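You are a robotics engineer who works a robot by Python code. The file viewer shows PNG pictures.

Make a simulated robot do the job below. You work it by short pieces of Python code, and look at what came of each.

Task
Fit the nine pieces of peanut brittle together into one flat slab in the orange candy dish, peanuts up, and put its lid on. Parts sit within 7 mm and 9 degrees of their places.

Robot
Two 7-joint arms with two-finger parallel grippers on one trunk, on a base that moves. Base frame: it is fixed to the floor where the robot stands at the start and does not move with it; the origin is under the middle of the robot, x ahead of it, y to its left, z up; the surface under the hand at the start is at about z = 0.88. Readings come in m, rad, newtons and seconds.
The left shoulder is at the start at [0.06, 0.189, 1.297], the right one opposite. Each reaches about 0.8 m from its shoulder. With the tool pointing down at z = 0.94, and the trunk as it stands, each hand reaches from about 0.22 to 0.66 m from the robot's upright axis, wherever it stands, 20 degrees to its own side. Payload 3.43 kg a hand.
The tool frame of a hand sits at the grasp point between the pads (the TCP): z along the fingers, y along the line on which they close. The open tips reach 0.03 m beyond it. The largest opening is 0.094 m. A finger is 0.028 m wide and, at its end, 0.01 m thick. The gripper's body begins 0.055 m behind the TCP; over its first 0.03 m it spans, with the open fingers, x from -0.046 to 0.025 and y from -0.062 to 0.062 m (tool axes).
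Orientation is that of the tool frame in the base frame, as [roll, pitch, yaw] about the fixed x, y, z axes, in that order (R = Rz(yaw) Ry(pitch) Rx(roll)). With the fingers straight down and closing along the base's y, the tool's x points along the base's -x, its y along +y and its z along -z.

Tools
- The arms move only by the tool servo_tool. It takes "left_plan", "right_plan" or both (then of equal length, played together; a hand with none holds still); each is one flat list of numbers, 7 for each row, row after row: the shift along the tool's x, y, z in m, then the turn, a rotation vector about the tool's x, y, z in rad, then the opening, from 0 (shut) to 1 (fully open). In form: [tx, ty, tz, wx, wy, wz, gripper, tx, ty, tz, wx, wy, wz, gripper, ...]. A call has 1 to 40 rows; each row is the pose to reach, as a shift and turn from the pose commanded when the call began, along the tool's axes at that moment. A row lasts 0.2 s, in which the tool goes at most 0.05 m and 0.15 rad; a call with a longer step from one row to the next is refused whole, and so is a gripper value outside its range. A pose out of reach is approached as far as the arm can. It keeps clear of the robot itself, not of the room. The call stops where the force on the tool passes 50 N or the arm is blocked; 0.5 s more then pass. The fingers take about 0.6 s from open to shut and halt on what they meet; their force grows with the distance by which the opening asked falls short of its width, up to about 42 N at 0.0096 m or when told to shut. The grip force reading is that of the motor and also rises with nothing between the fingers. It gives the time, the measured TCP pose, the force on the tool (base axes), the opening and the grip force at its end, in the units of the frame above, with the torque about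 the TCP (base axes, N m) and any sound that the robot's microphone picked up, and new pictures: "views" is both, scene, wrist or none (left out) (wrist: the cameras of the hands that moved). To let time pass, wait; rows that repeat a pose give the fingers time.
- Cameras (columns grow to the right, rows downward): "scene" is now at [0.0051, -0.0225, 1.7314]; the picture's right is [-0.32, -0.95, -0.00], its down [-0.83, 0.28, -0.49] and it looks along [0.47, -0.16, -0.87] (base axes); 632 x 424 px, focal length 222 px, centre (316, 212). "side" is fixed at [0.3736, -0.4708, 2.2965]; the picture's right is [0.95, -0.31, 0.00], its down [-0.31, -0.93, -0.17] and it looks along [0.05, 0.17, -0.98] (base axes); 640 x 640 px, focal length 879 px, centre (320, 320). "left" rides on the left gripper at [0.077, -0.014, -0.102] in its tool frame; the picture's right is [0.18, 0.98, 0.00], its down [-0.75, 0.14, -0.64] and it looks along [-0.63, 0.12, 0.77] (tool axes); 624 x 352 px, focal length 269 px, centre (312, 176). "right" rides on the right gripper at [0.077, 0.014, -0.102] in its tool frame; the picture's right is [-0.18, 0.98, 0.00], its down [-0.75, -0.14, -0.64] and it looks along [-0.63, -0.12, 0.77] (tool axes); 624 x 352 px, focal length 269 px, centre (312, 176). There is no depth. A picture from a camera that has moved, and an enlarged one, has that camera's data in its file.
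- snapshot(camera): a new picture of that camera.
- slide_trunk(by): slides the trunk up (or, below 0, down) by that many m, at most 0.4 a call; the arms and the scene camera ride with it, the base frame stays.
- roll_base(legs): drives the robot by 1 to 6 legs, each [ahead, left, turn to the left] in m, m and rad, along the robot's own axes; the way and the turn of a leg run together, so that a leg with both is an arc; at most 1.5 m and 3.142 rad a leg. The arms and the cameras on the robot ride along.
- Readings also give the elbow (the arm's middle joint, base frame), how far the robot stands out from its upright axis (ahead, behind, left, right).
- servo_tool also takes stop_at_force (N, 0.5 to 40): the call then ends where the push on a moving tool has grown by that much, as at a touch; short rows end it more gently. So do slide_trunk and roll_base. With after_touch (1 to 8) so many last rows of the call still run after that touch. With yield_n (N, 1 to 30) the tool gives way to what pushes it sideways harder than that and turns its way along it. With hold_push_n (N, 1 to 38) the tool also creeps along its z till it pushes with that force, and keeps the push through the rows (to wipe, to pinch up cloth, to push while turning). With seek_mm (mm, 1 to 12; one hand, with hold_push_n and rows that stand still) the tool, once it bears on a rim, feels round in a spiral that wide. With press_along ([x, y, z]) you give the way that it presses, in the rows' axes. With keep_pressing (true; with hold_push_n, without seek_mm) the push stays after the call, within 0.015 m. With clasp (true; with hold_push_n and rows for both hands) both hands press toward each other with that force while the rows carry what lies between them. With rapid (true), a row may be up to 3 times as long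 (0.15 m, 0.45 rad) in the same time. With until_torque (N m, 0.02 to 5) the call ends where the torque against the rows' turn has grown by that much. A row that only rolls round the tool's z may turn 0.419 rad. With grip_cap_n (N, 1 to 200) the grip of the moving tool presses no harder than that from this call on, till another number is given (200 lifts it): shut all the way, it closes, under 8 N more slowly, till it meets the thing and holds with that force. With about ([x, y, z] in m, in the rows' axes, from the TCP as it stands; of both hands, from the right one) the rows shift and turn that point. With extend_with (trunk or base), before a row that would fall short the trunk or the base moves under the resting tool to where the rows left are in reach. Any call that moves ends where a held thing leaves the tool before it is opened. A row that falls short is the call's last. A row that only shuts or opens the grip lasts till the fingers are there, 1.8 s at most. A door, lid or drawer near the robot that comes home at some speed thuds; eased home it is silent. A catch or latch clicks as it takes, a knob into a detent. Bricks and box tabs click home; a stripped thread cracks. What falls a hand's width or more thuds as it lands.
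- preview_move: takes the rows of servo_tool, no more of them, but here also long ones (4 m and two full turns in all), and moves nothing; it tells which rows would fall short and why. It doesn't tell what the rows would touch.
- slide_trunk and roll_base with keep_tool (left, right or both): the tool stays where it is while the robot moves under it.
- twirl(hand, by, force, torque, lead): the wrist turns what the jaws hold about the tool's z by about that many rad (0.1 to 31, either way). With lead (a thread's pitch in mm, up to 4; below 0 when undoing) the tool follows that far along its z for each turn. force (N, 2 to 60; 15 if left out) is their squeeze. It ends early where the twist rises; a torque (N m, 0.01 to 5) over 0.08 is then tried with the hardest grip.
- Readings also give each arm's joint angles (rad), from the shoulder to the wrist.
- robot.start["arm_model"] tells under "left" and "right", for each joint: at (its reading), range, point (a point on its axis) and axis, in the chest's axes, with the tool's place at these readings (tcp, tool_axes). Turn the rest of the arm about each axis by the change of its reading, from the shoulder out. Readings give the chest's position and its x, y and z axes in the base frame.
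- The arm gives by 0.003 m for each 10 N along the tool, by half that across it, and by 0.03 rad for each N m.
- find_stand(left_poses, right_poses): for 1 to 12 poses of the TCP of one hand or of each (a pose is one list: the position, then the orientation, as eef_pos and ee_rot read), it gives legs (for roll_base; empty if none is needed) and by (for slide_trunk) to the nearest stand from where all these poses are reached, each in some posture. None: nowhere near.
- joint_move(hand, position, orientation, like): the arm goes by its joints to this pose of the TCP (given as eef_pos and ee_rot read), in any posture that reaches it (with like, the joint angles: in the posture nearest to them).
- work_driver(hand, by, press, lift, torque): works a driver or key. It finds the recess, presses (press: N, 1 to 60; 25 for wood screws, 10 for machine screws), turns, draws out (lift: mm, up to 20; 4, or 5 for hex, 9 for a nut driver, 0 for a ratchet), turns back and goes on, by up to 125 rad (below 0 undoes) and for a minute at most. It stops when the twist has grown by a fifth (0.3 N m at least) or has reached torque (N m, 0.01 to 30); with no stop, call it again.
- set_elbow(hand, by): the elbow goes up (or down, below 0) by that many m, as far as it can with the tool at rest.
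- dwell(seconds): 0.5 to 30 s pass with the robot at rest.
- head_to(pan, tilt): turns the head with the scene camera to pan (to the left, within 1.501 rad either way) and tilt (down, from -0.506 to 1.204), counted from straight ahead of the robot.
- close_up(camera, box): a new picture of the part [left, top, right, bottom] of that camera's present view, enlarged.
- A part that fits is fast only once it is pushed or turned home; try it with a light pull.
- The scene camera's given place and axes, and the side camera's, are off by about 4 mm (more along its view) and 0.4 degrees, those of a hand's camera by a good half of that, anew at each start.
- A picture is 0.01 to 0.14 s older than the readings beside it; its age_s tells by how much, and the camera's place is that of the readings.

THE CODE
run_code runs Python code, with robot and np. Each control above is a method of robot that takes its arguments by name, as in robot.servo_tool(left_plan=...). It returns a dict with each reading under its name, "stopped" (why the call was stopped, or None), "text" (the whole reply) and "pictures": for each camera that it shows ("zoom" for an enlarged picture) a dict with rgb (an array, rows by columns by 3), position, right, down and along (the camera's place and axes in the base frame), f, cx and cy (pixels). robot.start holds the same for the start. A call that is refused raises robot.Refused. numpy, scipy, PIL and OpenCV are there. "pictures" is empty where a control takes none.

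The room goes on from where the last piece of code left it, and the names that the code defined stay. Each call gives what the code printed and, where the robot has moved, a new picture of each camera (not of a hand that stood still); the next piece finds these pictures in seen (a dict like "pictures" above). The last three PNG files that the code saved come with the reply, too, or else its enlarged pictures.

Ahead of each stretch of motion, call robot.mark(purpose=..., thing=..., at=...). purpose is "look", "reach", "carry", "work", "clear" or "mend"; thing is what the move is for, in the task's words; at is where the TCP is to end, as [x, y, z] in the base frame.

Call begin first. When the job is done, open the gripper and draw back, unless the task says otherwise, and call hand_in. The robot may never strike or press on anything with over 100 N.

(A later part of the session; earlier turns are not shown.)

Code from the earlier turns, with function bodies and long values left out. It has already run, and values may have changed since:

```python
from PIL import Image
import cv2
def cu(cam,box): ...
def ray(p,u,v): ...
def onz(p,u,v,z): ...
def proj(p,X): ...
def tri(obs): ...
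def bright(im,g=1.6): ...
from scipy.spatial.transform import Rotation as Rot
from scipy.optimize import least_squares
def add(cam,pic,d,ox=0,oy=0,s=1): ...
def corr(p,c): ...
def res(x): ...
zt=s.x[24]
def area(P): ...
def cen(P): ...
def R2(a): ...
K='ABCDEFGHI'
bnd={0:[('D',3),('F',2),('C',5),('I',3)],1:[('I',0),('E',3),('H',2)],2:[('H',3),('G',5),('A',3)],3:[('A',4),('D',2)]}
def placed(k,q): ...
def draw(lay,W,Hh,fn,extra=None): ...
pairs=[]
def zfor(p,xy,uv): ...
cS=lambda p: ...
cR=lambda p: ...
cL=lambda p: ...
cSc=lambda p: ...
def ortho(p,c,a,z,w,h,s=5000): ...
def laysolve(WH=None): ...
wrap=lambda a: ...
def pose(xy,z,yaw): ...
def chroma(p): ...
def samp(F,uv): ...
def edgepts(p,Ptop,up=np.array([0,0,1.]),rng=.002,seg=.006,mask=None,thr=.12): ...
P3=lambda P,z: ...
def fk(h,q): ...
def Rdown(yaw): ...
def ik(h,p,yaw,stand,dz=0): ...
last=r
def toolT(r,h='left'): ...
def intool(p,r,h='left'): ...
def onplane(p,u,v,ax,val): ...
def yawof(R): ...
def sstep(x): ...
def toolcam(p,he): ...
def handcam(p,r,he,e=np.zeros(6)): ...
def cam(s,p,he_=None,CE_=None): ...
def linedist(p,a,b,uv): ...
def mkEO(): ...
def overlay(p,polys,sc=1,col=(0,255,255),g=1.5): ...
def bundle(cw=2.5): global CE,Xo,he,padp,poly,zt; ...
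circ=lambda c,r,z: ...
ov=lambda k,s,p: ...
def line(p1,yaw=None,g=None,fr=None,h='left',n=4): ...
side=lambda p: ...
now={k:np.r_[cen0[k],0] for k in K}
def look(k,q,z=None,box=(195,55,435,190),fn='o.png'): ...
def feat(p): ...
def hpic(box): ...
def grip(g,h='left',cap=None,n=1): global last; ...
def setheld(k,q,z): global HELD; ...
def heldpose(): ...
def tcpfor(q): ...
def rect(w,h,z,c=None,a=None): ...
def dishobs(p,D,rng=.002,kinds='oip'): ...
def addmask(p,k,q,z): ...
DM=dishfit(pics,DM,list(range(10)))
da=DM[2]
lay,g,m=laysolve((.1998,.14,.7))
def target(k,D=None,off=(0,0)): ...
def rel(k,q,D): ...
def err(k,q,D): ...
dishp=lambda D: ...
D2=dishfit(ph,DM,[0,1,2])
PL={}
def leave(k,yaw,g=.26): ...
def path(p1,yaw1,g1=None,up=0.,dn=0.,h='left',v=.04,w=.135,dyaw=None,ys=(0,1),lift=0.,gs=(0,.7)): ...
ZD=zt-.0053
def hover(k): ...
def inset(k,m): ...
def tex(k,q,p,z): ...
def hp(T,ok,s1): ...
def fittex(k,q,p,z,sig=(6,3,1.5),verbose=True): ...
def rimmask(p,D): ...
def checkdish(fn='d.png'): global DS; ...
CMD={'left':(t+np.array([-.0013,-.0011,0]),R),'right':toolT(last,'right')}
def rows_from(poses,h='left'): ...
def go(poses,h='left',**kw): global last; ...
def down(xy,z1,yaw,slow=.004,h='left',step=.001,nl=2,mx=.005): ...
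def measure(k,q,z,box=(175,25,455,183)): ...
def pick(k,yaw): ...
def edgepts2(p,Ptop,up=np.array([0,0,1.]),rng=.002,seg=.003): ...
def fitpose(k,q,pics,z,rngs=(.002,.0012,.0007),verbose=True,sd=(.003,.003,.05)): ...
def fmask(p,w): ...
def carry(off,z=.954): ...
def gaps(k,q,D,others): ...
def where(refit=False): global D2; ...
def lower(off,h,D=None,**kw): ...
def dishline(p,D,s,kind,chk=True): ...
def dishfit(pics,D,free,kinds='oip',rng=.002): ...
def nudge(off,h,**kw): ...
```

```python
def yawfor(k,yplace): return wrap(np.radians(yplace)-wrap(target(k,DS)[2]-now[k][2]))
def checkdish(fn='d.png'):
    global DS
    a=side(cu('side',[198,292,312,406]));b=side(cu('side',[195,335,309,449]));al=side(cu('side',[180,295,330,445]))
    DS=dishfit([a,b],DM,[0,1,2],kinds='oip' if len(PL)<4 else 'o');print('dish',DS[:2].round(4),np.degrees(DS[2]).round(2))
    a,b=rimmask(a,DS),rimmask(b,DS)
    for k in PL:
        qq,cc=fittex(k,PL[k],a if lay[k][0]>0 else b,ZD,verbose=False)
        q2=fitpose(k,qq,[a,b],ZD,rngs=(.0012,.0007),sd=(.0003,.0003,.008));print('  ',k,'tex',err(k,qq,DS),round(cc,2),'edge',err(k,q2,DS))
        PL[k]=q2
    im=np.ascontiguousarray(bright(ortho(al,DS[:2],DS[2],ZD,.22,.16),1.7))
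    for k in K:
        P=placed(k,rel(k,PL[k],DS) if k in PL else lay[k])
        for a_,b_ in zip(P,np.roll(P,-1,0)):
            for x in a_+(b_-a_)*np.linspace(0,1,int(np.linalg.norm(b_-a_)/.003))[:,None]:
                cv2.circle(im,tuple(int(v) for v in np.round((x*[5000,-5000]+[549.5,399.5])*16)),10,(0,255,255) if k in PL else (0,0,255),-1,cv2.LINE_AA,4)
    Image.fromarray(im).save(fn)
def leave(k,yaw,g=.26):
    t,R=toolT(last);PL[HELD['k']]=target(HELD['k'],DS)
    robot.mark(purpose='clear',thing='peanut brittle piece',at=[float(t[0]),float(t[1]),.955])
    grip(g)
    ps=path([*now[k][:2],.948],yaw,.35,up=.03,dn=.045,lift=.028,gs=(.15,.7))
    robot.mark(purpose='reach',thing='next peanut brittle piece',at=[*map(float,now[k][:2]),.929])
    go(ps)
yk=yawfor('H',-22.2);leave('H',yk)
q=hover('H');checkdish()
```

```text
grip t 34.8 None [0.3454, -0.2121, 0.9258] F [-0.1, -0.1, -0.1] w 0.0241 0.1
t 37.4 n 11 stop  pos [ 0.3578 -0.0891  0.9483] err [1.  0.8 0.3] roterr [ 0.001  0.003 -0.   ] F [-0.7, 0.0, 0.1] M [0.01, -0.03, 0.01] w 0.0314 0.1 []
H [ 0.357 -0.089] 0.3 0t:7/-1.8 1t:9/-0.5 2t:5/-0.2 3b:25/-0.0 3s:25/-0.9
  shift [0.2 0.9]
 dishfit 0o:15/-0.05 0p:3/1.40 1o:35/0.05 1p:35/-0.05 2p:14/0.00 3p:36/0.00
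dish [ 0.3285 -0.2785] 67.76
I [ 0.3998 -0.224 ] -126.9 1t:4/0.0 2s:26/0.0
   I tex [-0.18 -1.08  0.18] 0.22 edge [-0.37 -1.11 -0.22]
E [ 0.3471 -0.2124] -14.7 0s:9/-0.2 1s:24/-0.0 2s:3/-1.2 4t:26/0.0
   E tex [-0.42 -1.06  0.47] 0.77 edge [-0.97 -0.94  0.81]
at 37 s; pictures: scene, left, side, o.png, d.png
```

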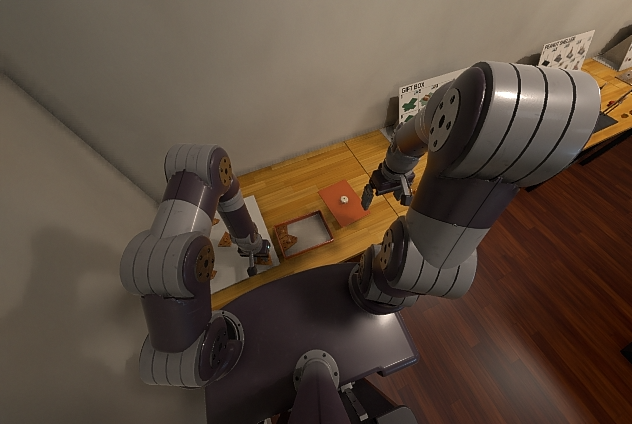

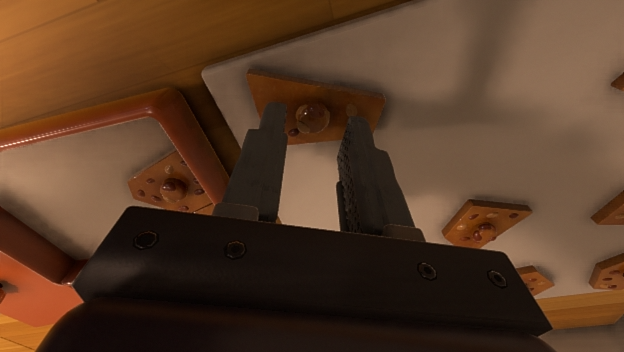

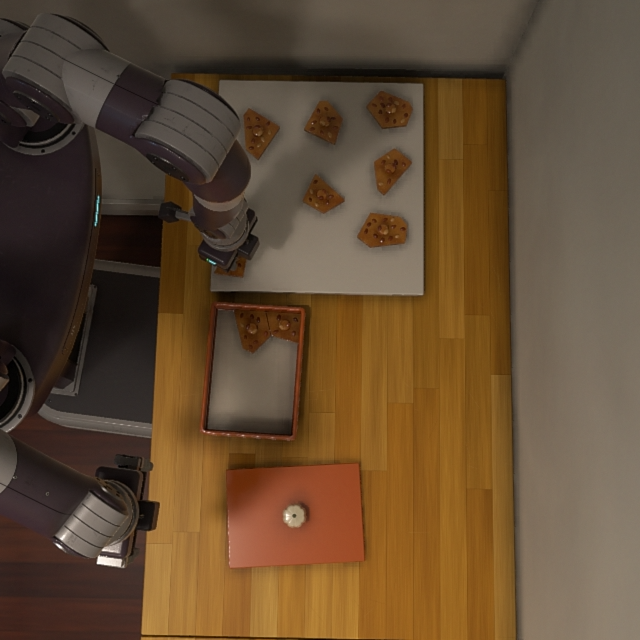

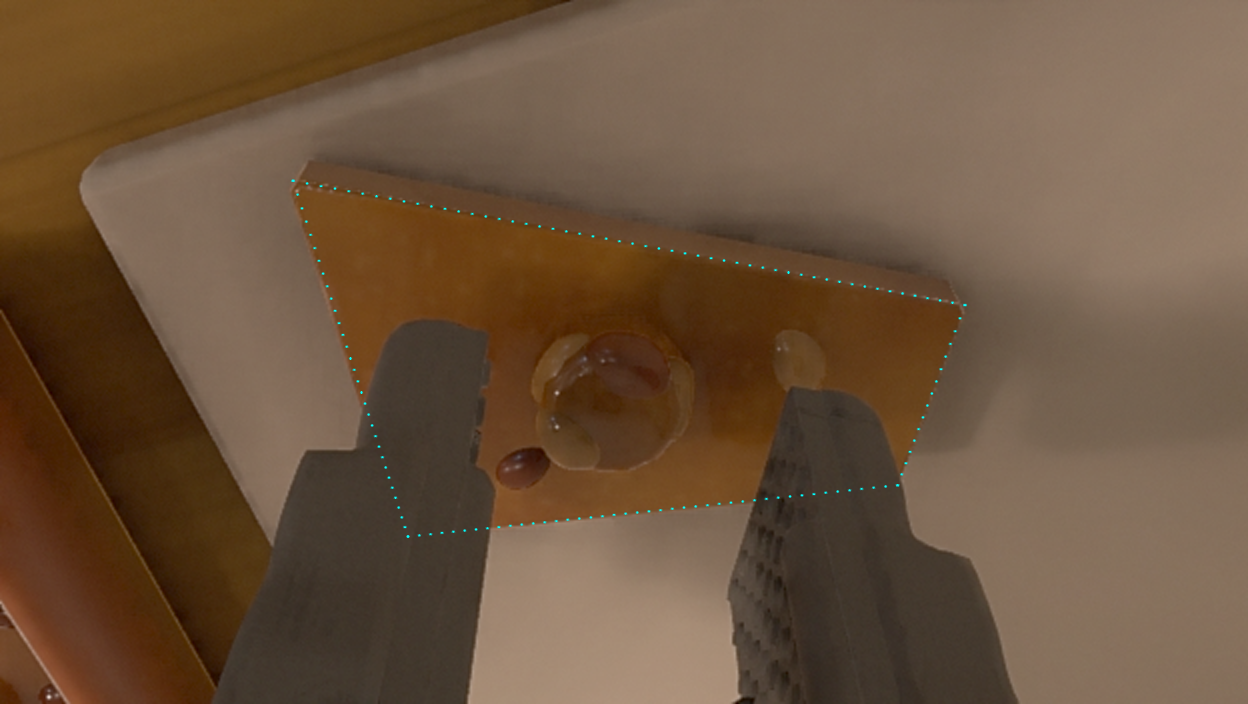

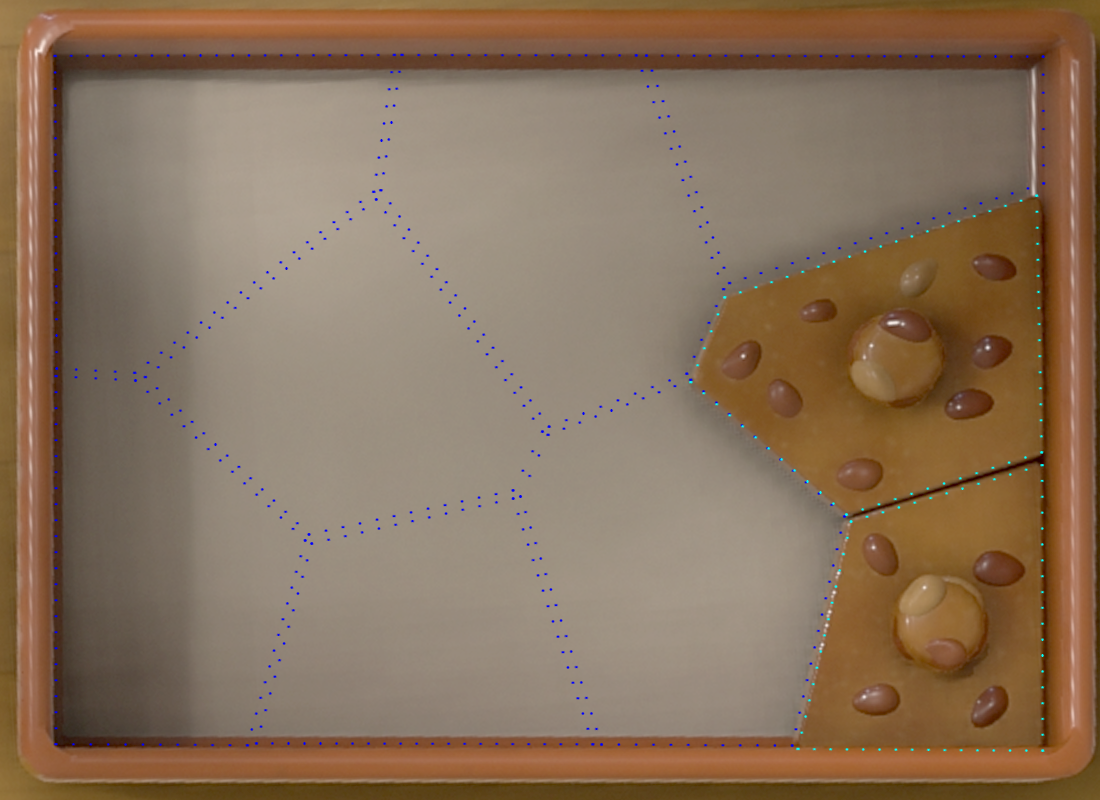

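```python
BOX=(165,20,465,189)
def pick(k,yaw):
    q=fitpose(k,now[k],[hpic(BOX)],zt)
    assert np.linalg.norm(q[:2]-now[k][:2])<.003
    go(down((q[:2]+now[k][:2])/2,.9297,yaw,slow=.002),stop_at_force=2.5)
    p=hpic(BOX);q=fitpose(k,q,[p],zt);t,R=toolT(last);d=R2(-yawof(R))@(q[:2]-t[:2]);print('knob in hand frame',(d*1000).round(1))
    assert len(edgepts2(p,P3(placed(k,q),zt),rng=.0006))>15 and np.linalg.norm(d)<.003 and t[2]<.9315
    grip(0,cap=16)
    p=hpic(BOX);q=fitpose(k,np.r_[toolT(last)[0][:2]+R2(yawof(R))@[d[0],0],q[2]],[p],zt,sd=(.001,.001,.004));setheld(k,q,zt)
    Image.fromarray(overlay(p,[P3(placed(k,q),zt)],2)).save('g.png')
    assert .015<last['left_width']<.0195
pick('H',yk)
carry((-.003,-.001));where()
```

```text
H [ 0.357  -0.0891] 0.3 0t:7/-2.1 1t:9/-0.2 2t:5/-0.3 3b:25/0.2 3s:25/-0.4
t 39.5 n 7 stop stopped in row 7 (left hand): the force on the tool changed by as much pos [ 0.3572 -0.089   0.9296] err [0.3 0.5 0. ] roterr [ 0.001  0.002 -0.005] F [-0.5, 0.4, 0.0] M [0.01, -0.01, -0.02] w 0.0314 0.0 []
H [ 0.3558 -0.0893] 0.1 0t:5/-0.2 1t:8/0.0 2t:4/-0.4 3b:25/-0.0 3s:25/-0.0
knob in hand frame [-0.8 -1.3]
grip t 40.9 None [0.3569, -0.0893, 0.9297] F [0.1, 1.2, 1.2] w 0.0173 15.7
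H [ 0.3563 -0.0886] 0.2 0t:8/-0.3 1t:2/-0.1 2t:6/-0.5 3b:25/0.0 3s:25/-0.4
held H [-0.93 -0.  ] 46.8 0.0313
every row is in reach
t 43.5 n 10 stop  pos [ 0.3059 -0.208   0.9528] err [ 1.5 -0.2 -1.2] roterr [ 0.003 -0.002  0.   ] F [0.3, -0.3, -0.6] M [0.01, -0.02, 0.02] w 0.0172 15.5 []
 dishfit 0o:7/-1.70 1i:24/0.00 2o:18/0.00 2p:21/-0.65 3p:10/0.70
dish seen [1.69 0.07] 0.08
E [ 0.347  -0.2124] -14.7 2t:6/0.0
   seen shift [-0.01  0.02]
z bottom over floor 28.4 err seen [-4.26 -2.67 -0.06] err read [-2.64 -2.53  0.02]
gaps seen {'E': [1.2, 0.7], 'wall1': [5.5, 5.6], 'wall2': [4.0, 3.8]} 
gaps read {'E': [0.8, 0.4], 'wall1': [3.9, 4.0], 'wall2': [3.8, 3.7]}
at 43 s; pictures: scene, left, side, g.png, o.png
```

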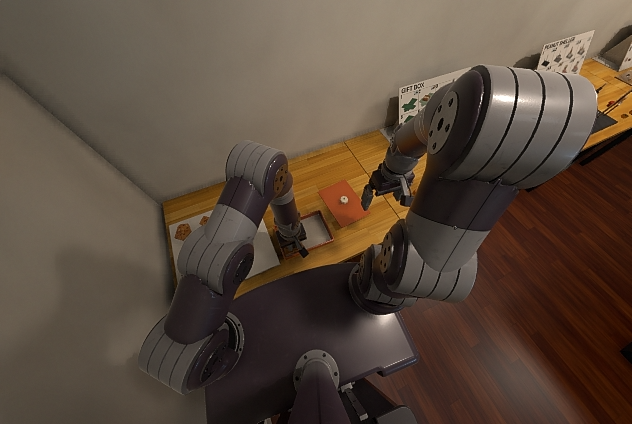

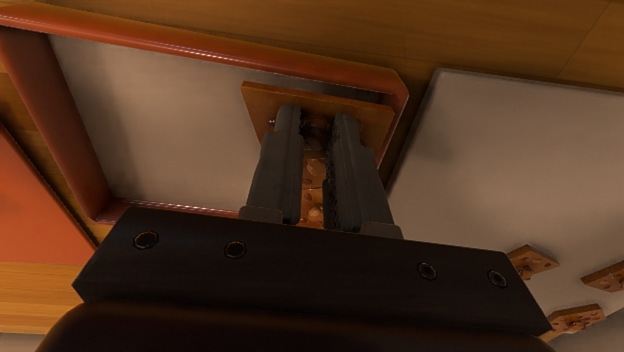

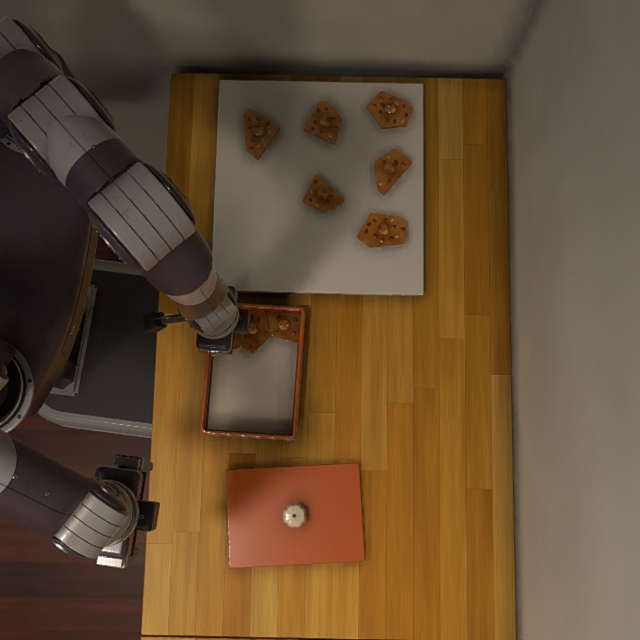

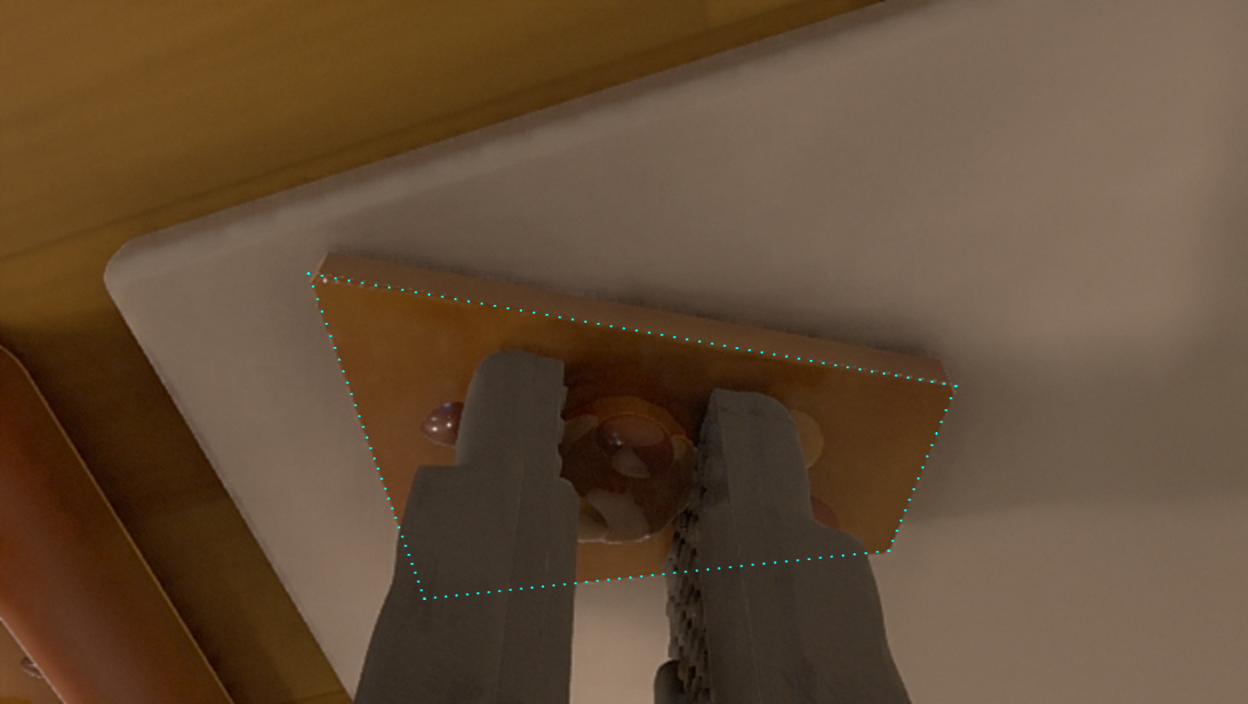

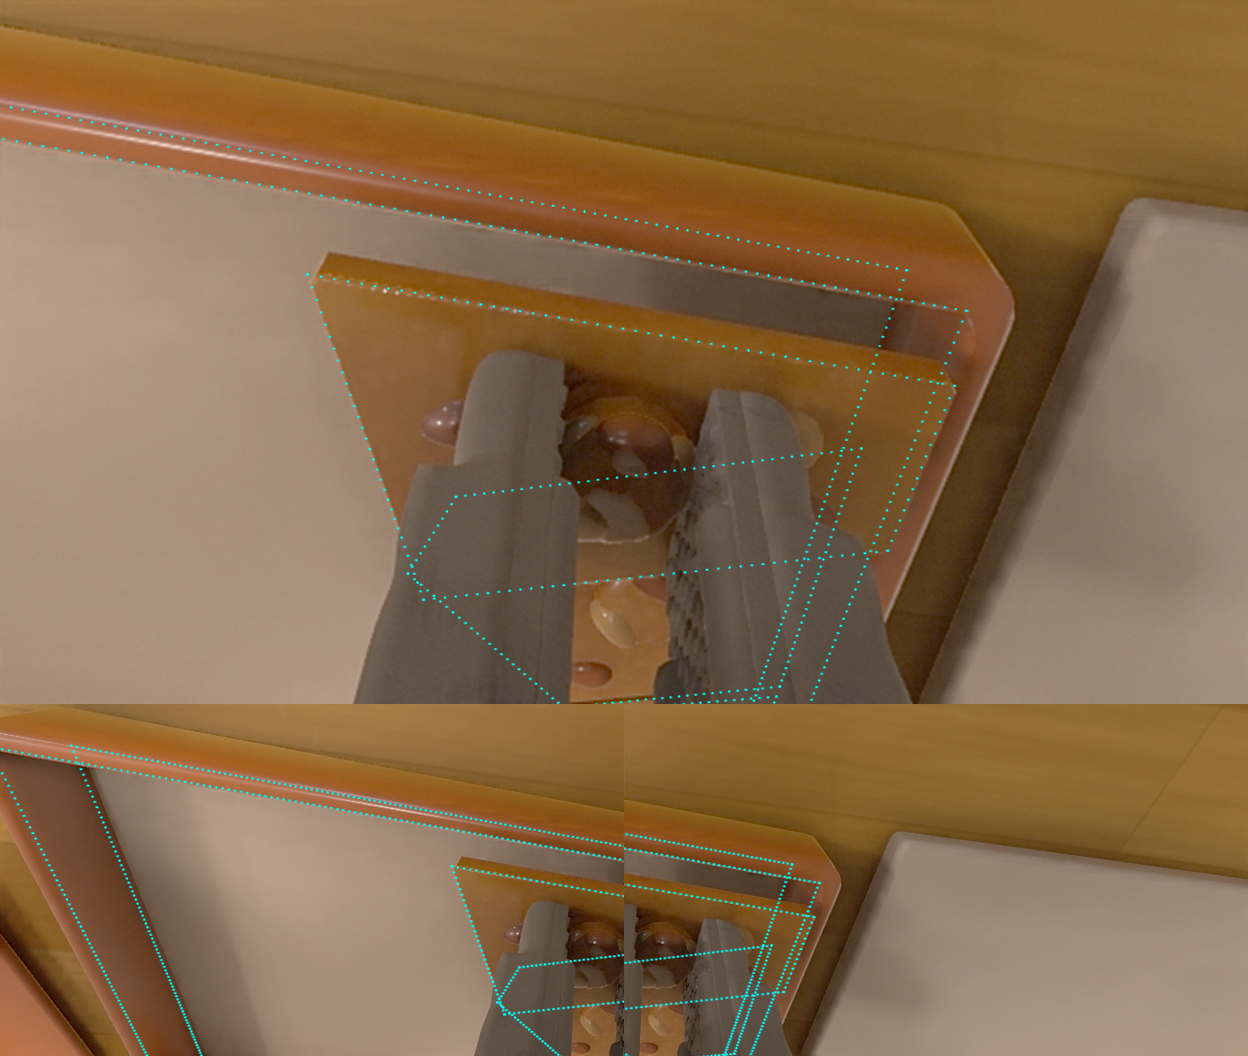

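```python
def where(fn='o.png'):
    global TRUE
    k=HELD['k'];q,z=heldpose();t,R=toolT(last)
    ph=[addmask(hpic(b),k,q,z) for b in(BOX,(0,0,330,186),(294,0,624,186),(0,120,330,306),(294,120,624,306))]
    def ce(p,e):
        c=corr(p,np.r_[0,0,0,e[3:]]);c['position']=t+e[:3]+Rot.from_rotvec(e[3:]).apply(p['position']-t);return c
    pm=[dict(x) for x in ph]
    for x in pm:
        feat(x)
        for j in PL:
            if ((P3(placed(j,PL[j]),ZD)-x['position'])@x['along']).min()>.02: addmask(x,j,PL[j],ZD)
    e=np.zeros(6)
    for rg in(.003,.0012):
        ob=[(i,dishline(o[0],DS,o[1],o[2],False),o[3],'%d%s'%o[1:3]) for i,x in enumerate(pm) for o in dishobs(ce(x,e),DS,rg)]
        def f(e):
            cs=[ce(x,e) for x in pm]
            return np.r_[[linedist(cs[i],L[0]-.005*L[1],L[0]+.005*L[1],uv)/1.5 for i,L,uv,_ in ob],e/[.001,.001,.0007,.002,.002,.002]]
        s=least_squares(f,e,x_scale=.001,loss='soft_l1',f_scale=.7);e=s.x
    d={}
    for o,r_ in zip(ob,s.fun): d.setdefault(o[3],[]).append(r_*1.5)
    print('corr',(e*1000).round(1),' '.join('%s:%d/%.1f'%(a,len(v),np.median(v)) for a,v in sorted(d.items())))
    qt=q+[e[0],e[1],e[5]];TRUE=e;oth_={j:rel(j,PL[j],DS) for j in PL}
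    print('over floor',round((z-ZD)*1000,1),round((z+e[2]-ZD)*1000,1),'err seen',err(k,qt,DS),'err read',err(k,q,DS));print('gaps seen',gaps(k,qt,DS,oth_))
    po=[P3(placed(k,qt),z+e[2])]+[P3(placed(j,PL[j]),ZD) for j in PL]+dishp(DS)
    Image.fromarray(np.vstack([overlay(ce(ph[0],e),po,2,g=1.9),np.hstack([overlay(ce(x,e),po,1,g=1.9) for x in ph[1:3]])])).save(fn)
def aim(off,h,f=1.,dy=0.,**kw):
    """f: share of the present tracking error that is taken to persist"""
    xy,y=tcpfor(target(HELD['k'],DS,off));t,R=toolT(last);c,Rc=CMD['left'];d=(c-t-TRUE[:3])*f
    go(down(xy+d[:2],ZD+HELD['dz']+h+d[2]*.5,y+dy+f*wrap(yawof(Rc)-yawof(R)-TRUE[5]),**kw),stop_at_force=2.5)
where('x.tif')
aim((-.0025,-.001),.002,f=.5,slow=.002,step=.002);where()
```

```text
corr [-0.7 -3.  -1.1  0.2  0.1 -0.9] 1i:38/0.0 2o:18/-0.6 2p:21/0.5 3p:7/0.2
over floor 28.4 27.3 err seen [-5.7  -3.07 -0.03] err read [-2.64 -2.53  0.02]
gaps seen {'E': [1.3, 0.8], 'wall1': [7.0, 7.1], 'wall2': [4.4, 4.2]}
t 45.2 n 7 stop  pos [ 0.3047 -0.207   0.9283] err [ 0.5 -1.3  1.4] roterr [ 0.004 -0.    -0.002] F [1.0, 0.1, 0.2] M [0.01, 0.0, -0.03] w 0.0172 15.3 []
corr [-0.9 -0.  -1.2  1.1  1.1  0.2] 0o:9/-0.0 1i:14/-0.0 2o:4/-2.7 2p:20/0.2
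over floor 3.9 2.7 err seen [-2.53 -0.22 -0.08] err read [-2.17 -1.04 -0.09]
gaps seen {'E': [3.0, 2.5], 'wall1': [3.8, 3.9], 'wall2': [1.6, 1.3]}
at 45 s; pictures: scene, left, side, o.png
```

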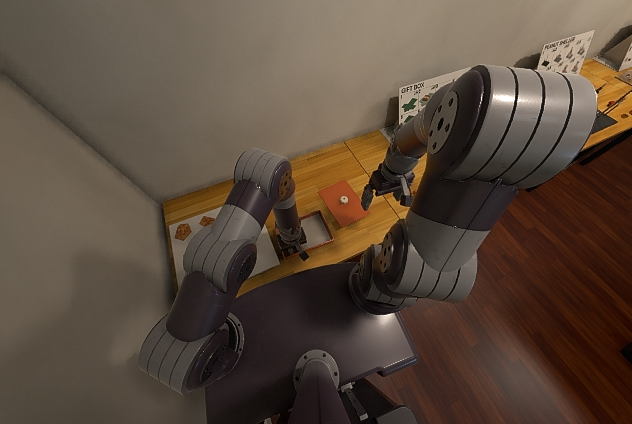

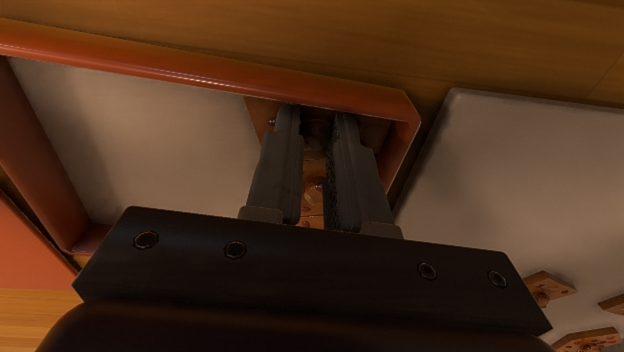

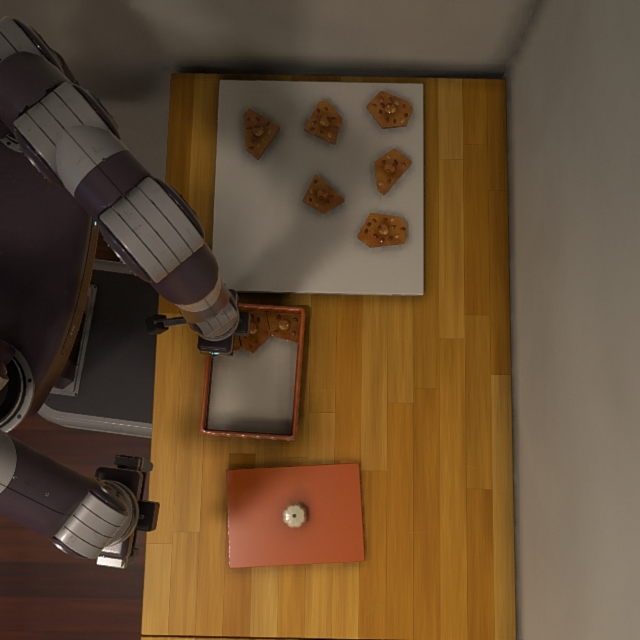

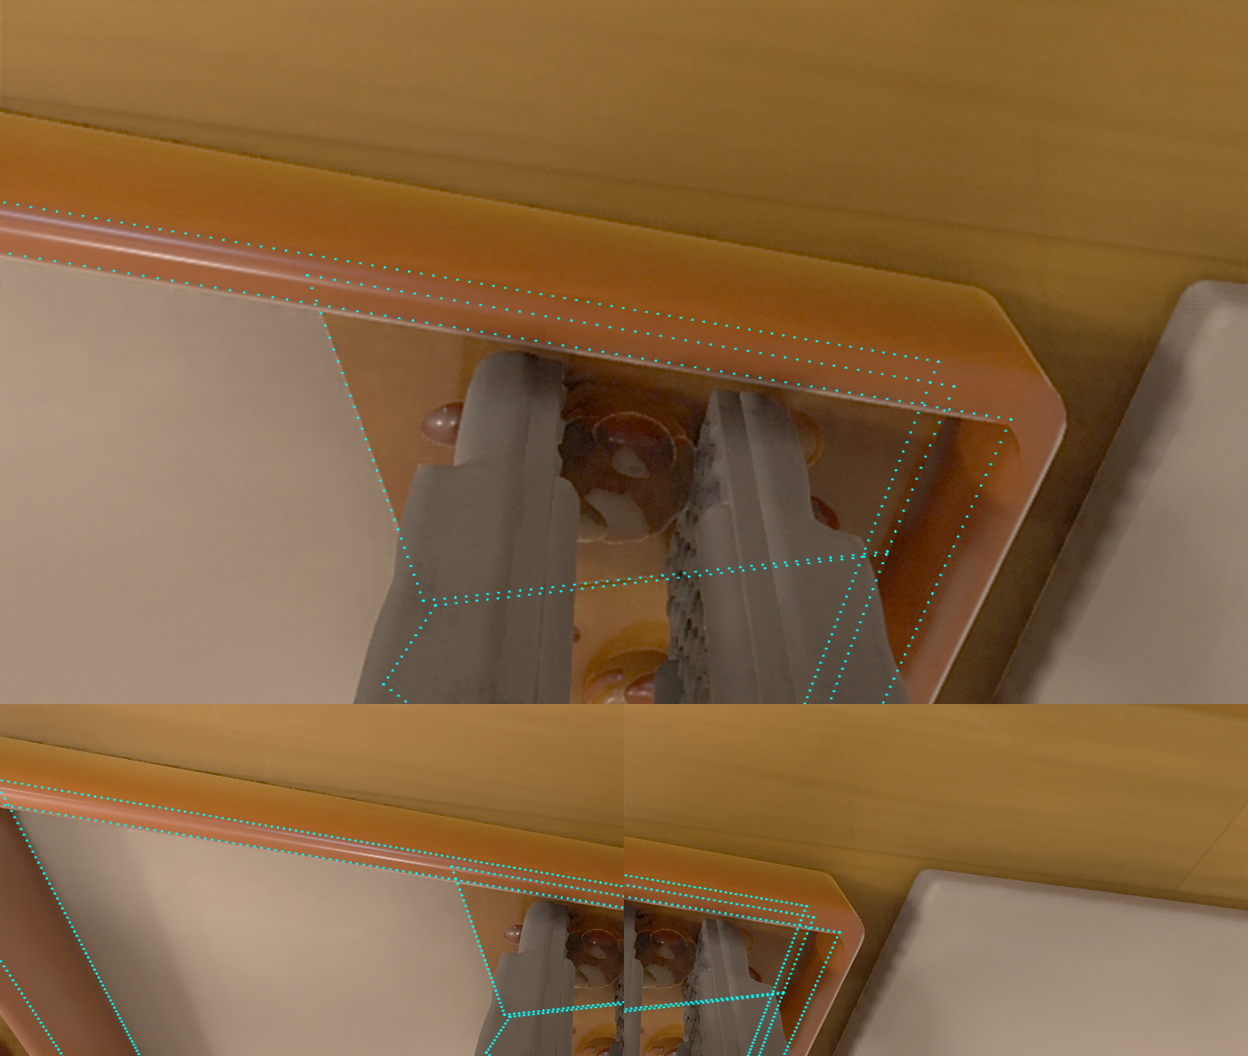

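```python
_dishobs=dishobs
def dishobs(p,D,rng=.002,kinds='oip'):
    out=[]
    for o in _dishobs(p,D,rng,kinds):
        a,d,n=dishline(p,D,o[1],o[2],False);v=a-p['position']
        if (v@n)/-v[2]<(.8 if o[2]=='o' else 1.5): out.append(o)
    return out
aim((.0003,0),-.001,f=1,slow=.004,step=.001,nl=2);where()
```

```text
t 46.7 n 4 stop stopped in row 4 (left hand): the force on the tool changed by as much pos [ 0.3069 -0.2033  0.9234] err [ 1.8 -0.1  0. ] roterr [ 0.003 -0.    -0.003] F [-0.7, -0.3, 0.2] M [-0.02, -0.04, 0.0] w 0.0175 15.9 []
corr [-1.8 -1.2  0.8 -0.5  0.3 -0.3] 0o:7/0.0 1i:14/-0.0 2p:18/-0.0
over floor -1.0 -0.2 err seen [ 0.32 -0.5  -0.11] err read [ 2.09 -1.67 -0.09]
gaps seen {'E': [1.9, 1.3], 'wall1': [1.0, 1.0], 'wall2': [1.9, 1.5]}
at 47 s; pictures: scene, side, o.png
```

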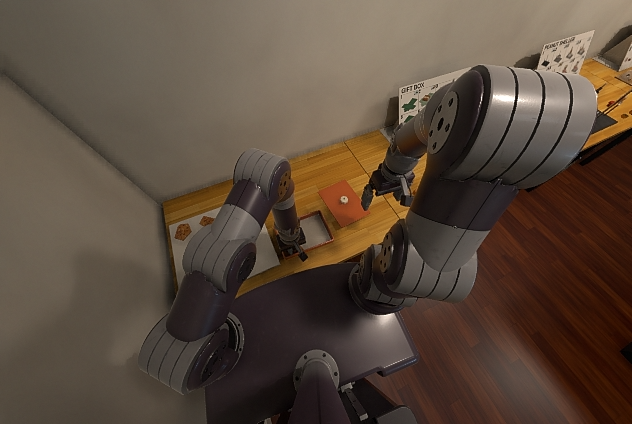

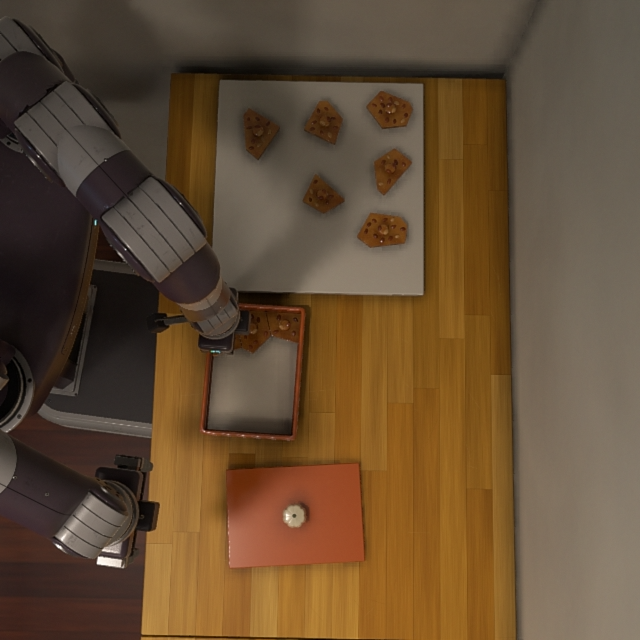

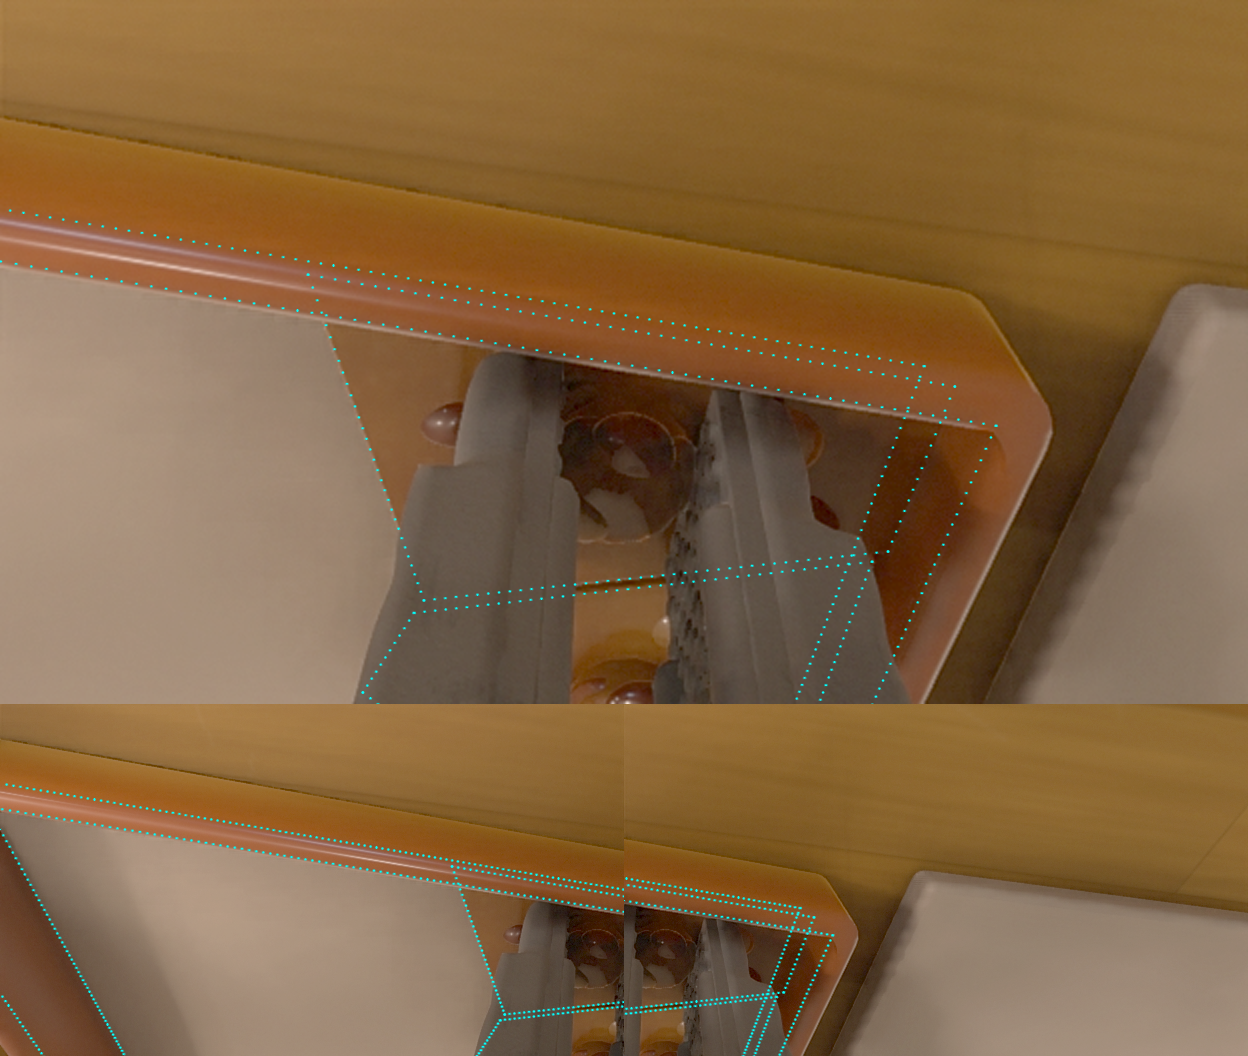

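```python
def sync():
    t,R=toolT(last);CMD['left']=(t+TRUE[:3],CMD['left'][1])
sync()
yk=yawfor('G',-30);leave('G',yk)
q=hover('G');checkdish()
```

```text
grip t 47.7 None [0.305, -0.2031, 0.925] F [-0.1, 0.5, 0.0] w 0.025 0.5
t 51.0 n 14 stop  pos [ 0.6005 -0.1204  0.9493] err [-1.7  3.5  1.3] roterr [-0.003 -0.001  0.004] F [0.6, -0.1, -0.6] M [0.0, -0.02, 0.04] w 0.0318 0.1 []
G [ 0.6    -0.1234] -0.4 0t:8/-0.0 1t:6/-0.3 2t:5/-1.1 4t:9/0.0 5b:14/0.4 5s:14/-1.2
  shift [-2.3  0.6]
 dishfit 0o:15/-0.05 1o:35/0.05 1p:27/-0.05 2p:14/-0.05 3p:34/0.00
dish [ 0.3284 -0.2785] 67.8
I [ 0.3998 -0.224 ] -126.8 1t:4/-0.0 2s:25/-0.0
   I tex [-0.26 -1.15  0.41] 0.25 edge [-0.39 -1.18 -0.14]
E [ 0.3465 -0.2126] -15.2 0s:10/2.1 1s:24/-0.3 4t:24/-0.3
   E tex [-0.34 -1.21  0.25] 0.77 edge [-1.38 -0.61  0.27]
H [ 0.3047 -0.2056] 22.7 0s:30/-0.1 1s:24/-0.1 3t:2/-3.0
   H tex [-0.33 -1.1  -1.49] 0.87 edge [-0.81 -1.49 -1.29]
at 51 s; pictures: scene, left, side, o.png, d.png
```

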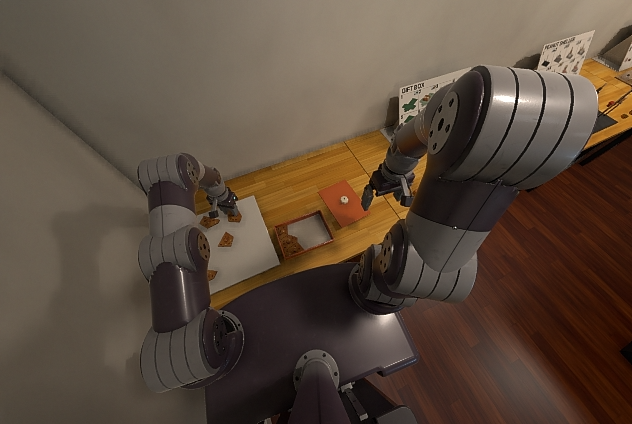

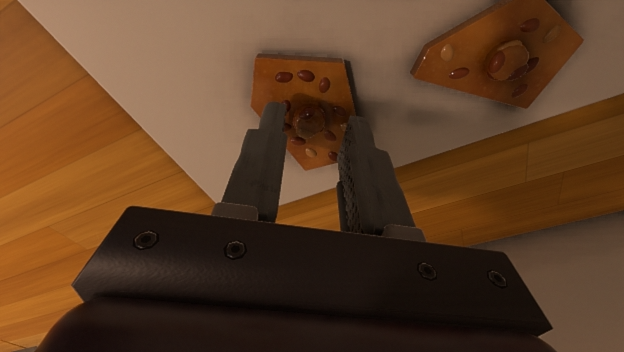

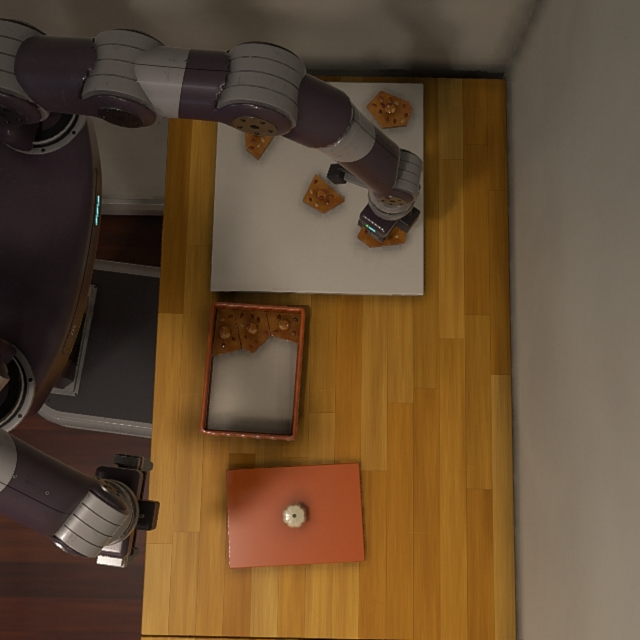

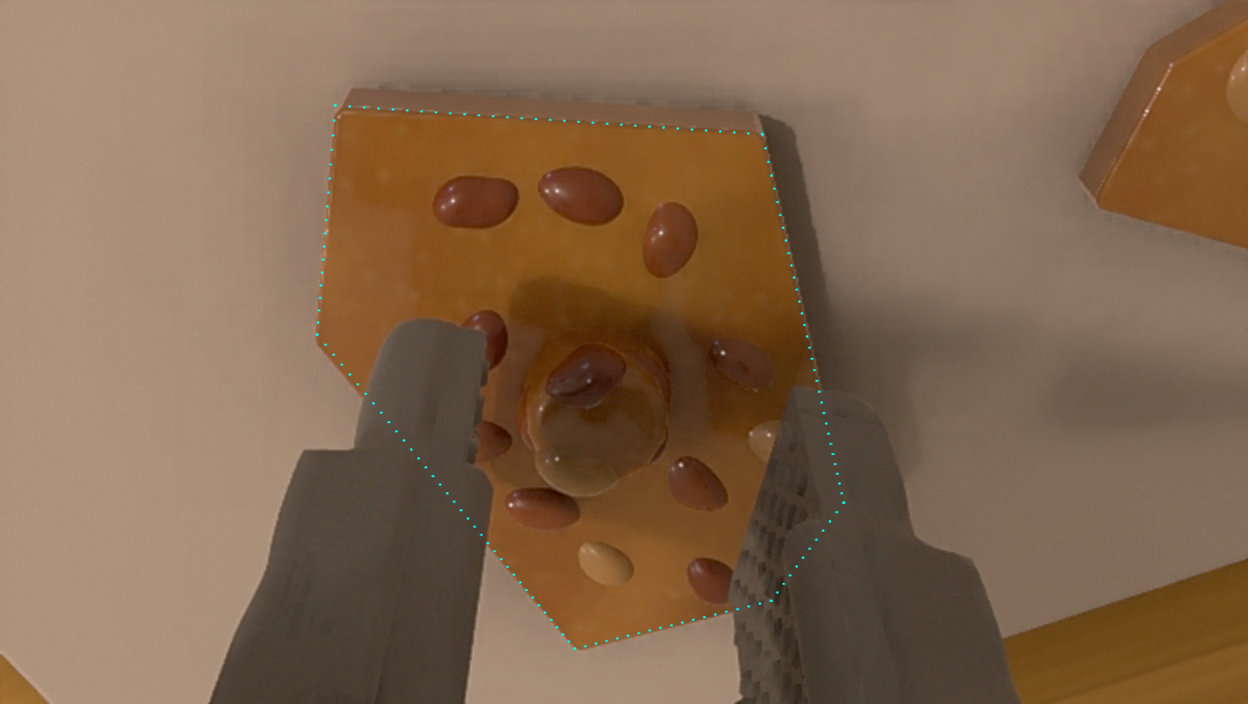

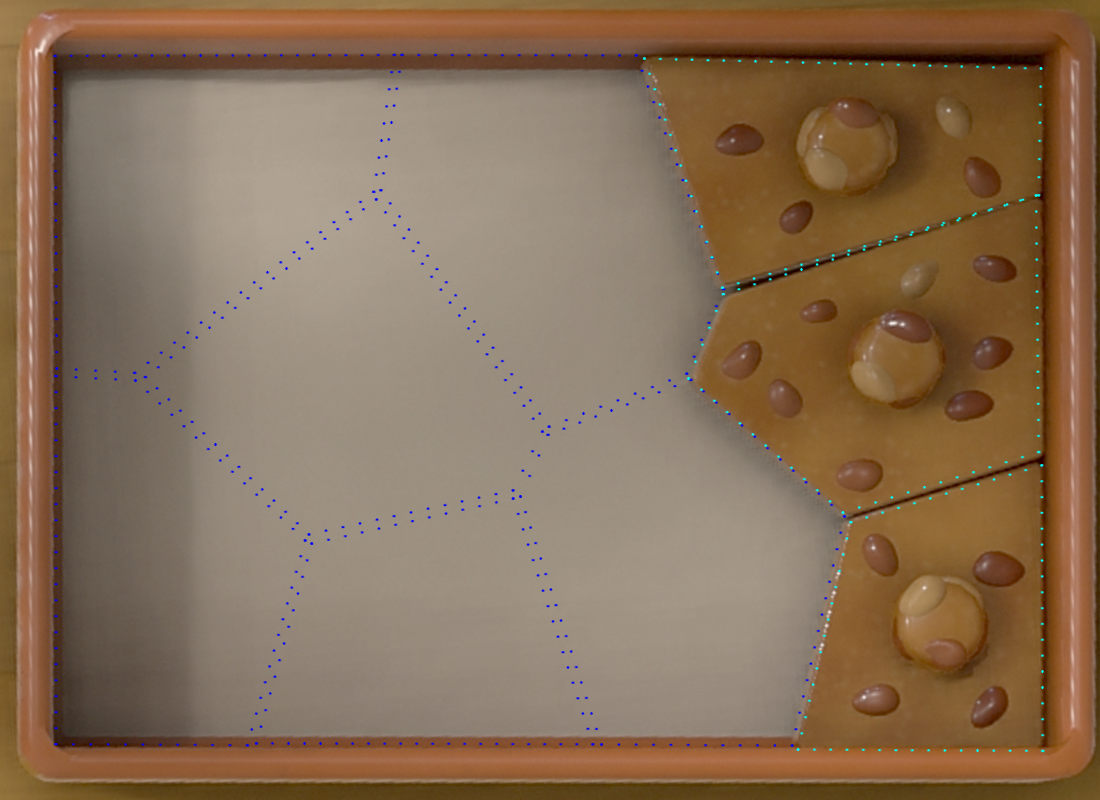

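```python
def checkdish(fn='d.png'):
    global DS
    a=side(cu('side',[198,292,312,406]));b=side(cu('side',[195,335,309,449]));al=side(cu('side',[180,295,330,445]))
    DS=dishfit([a,b],DM,[0,1,2],kinds='oip' if len(PL)<7 else 'o');print('dish',DS[:2].round(4),np.degrees(DS[2]).round(2))
    a,b=rimmask(a,DS),rimmask(b,DS)
    for k in PL:
        qq,cc=fittex(k,PL[k],a if lay[k][0]>0 else b,ZD,verbose=False);print('  ',k,'tex',err(k,qq,DS),round(cc,2));PL[k]=qq
    im=np.ascontiguousarray(bright(ortho(al,DS[:2],DS[2],ZD,.22,.16),1.7))
    for k in K:
        P=placed(k,rel(k,PL[k],DS) if k in PL else lay[k])
        for a_,b_ in zip(P,np.roll(P,-1,0)):
            for x in a_+(b_-a_)*np.linspace(0,1,int(np.linalg.norm(b_-a_)/.003))[:,None]:
                cv2.circle(im,tuple(int(v) for v in np.round((x*[5000,-5000]+[549.5,399.5])*16)),10,(0,255,255) if k in PL else (0,0,255),-1,cv2.LINE_AA,4)
    Image.fromarray(im).save(fn)
sc=cu('scene',[250,200,355,270]);rc=cu('right',[470,5,574,100]);print(rc['rgb'].shape)
Image.fromarray(bright(np.vstack([cv2.resize(sc['rgb'][100:380,100:412],None,fx=4,fy=4,interpolation=cv2.INTER_CUBIC),cv2.resize(rc['rgb'],None,fx=2,fy=2,interpolation=cv2.INTER_CUBIC)]))).save('s.png')
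def pick(k,yaw):
    p=hpic(BOX);q=fitpose(k,now[k],[p],zt,rngs=(.004,.002,.0012,.0007));t,R=toolT(last)
    assert np.linalg.norm(q[:2]-now[k][:2])<.005 and len(edgepts2(p,P3(placed(k,q),zt),rng=.0006))>15
    c,Rc=CMD['left'];CMD['left']=(np.r_[t[:2]-(q-now[k])[:2],c[2]],Rc)
    go(down(now[k][:2],.9287,yaw,slow=.002),stop_at_force=2.5)
    t,R=toolT(last);z=t[2]-.0305;p=hpic(BOX);q=fitpose(k,np.r_[t[:2],q[2]],[p],z,rngs=(.003,.0012,.0007));d=R2(-yawof(R))@(q[:2]-t[:2]);a=q[2]-yawof(R);print('knob in hand frame',(d*1000).round(1))
    assert len(edgepts2(p,P3(placed(k,q),z),rng=.0006))>15 and np.linalg.norm(d)<.003 and t[2]<.932
    grip(0,cap=16)
    t,R=toolT(last);z=t[2]-.0305;p=hpic(BOX);q=fitpose(k,np.r_[t[:2]+R2(yawof(R))@[d[0],0],a+yawof(R)],[p],z,sd=(.001,.001,.004));setheld(k,q,z)
    Image.fromarray(overlay(p,[P3(placed(k,q),z)],2)).save('g.png')
    assert .015<last['left_width']<.0195
checkdish('x.tif')
pick('G',yk)
```

```text
(352, 624, 3)
 dishfit 0o:15/-0.05 1o:35/0.05 1p:27/-0.05 2p:14/-0.05 3p:34/0.00
dish [ 0.3284 -0.2785] 67.8
   I tex [-0.47 -1.16  0.47] 0.3
   E tex [-0.34 -1.21  0.24] 0.77
   H tex [-0.33 -1.09 -1.47] 0.87
G [ 0.6    -0.1234] -0.3 0t:8/0.3 1t:7/-0.2 2t:5/-0.8 4t:9/0.2 5b:14/0.1 5s:14/-1.2
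t 52.5 n 7 stop  pos [ 0.6019 -0.1246  0.9286] err [-0.3 -0.7 -0.1] roterr [-0.003 -0.001  0.002] F [0.0, -0.7, 2.7] M [0.04, 0.08, 0.03] w 0.0318 0.2 []
G [ 0.6011 -0.1234] -0.3 0t:8/0.3 1t:7/0.0 2t:4/1.2 4t:6/2.4 5b:14/0.9 5s:14/-0.8
knob in hand frame [-1.4  0.1]
grip t 54.0 None [0.6019, -0.1248, 0.9287] F [0.4, 0.8, 4.8] w 0.017 15.3
G [ 0.6008 -0.1234] -0.2 0t:6/2.6 1t:2/-0.1 2t:1/0.6 4t:11/0.2 5b:14/0.7 5s:14/-1.0
held G [-1.77 -0.14] 54.47 0.0305
at 54 s; pictures: scene, left, side, s.png, g.png
```

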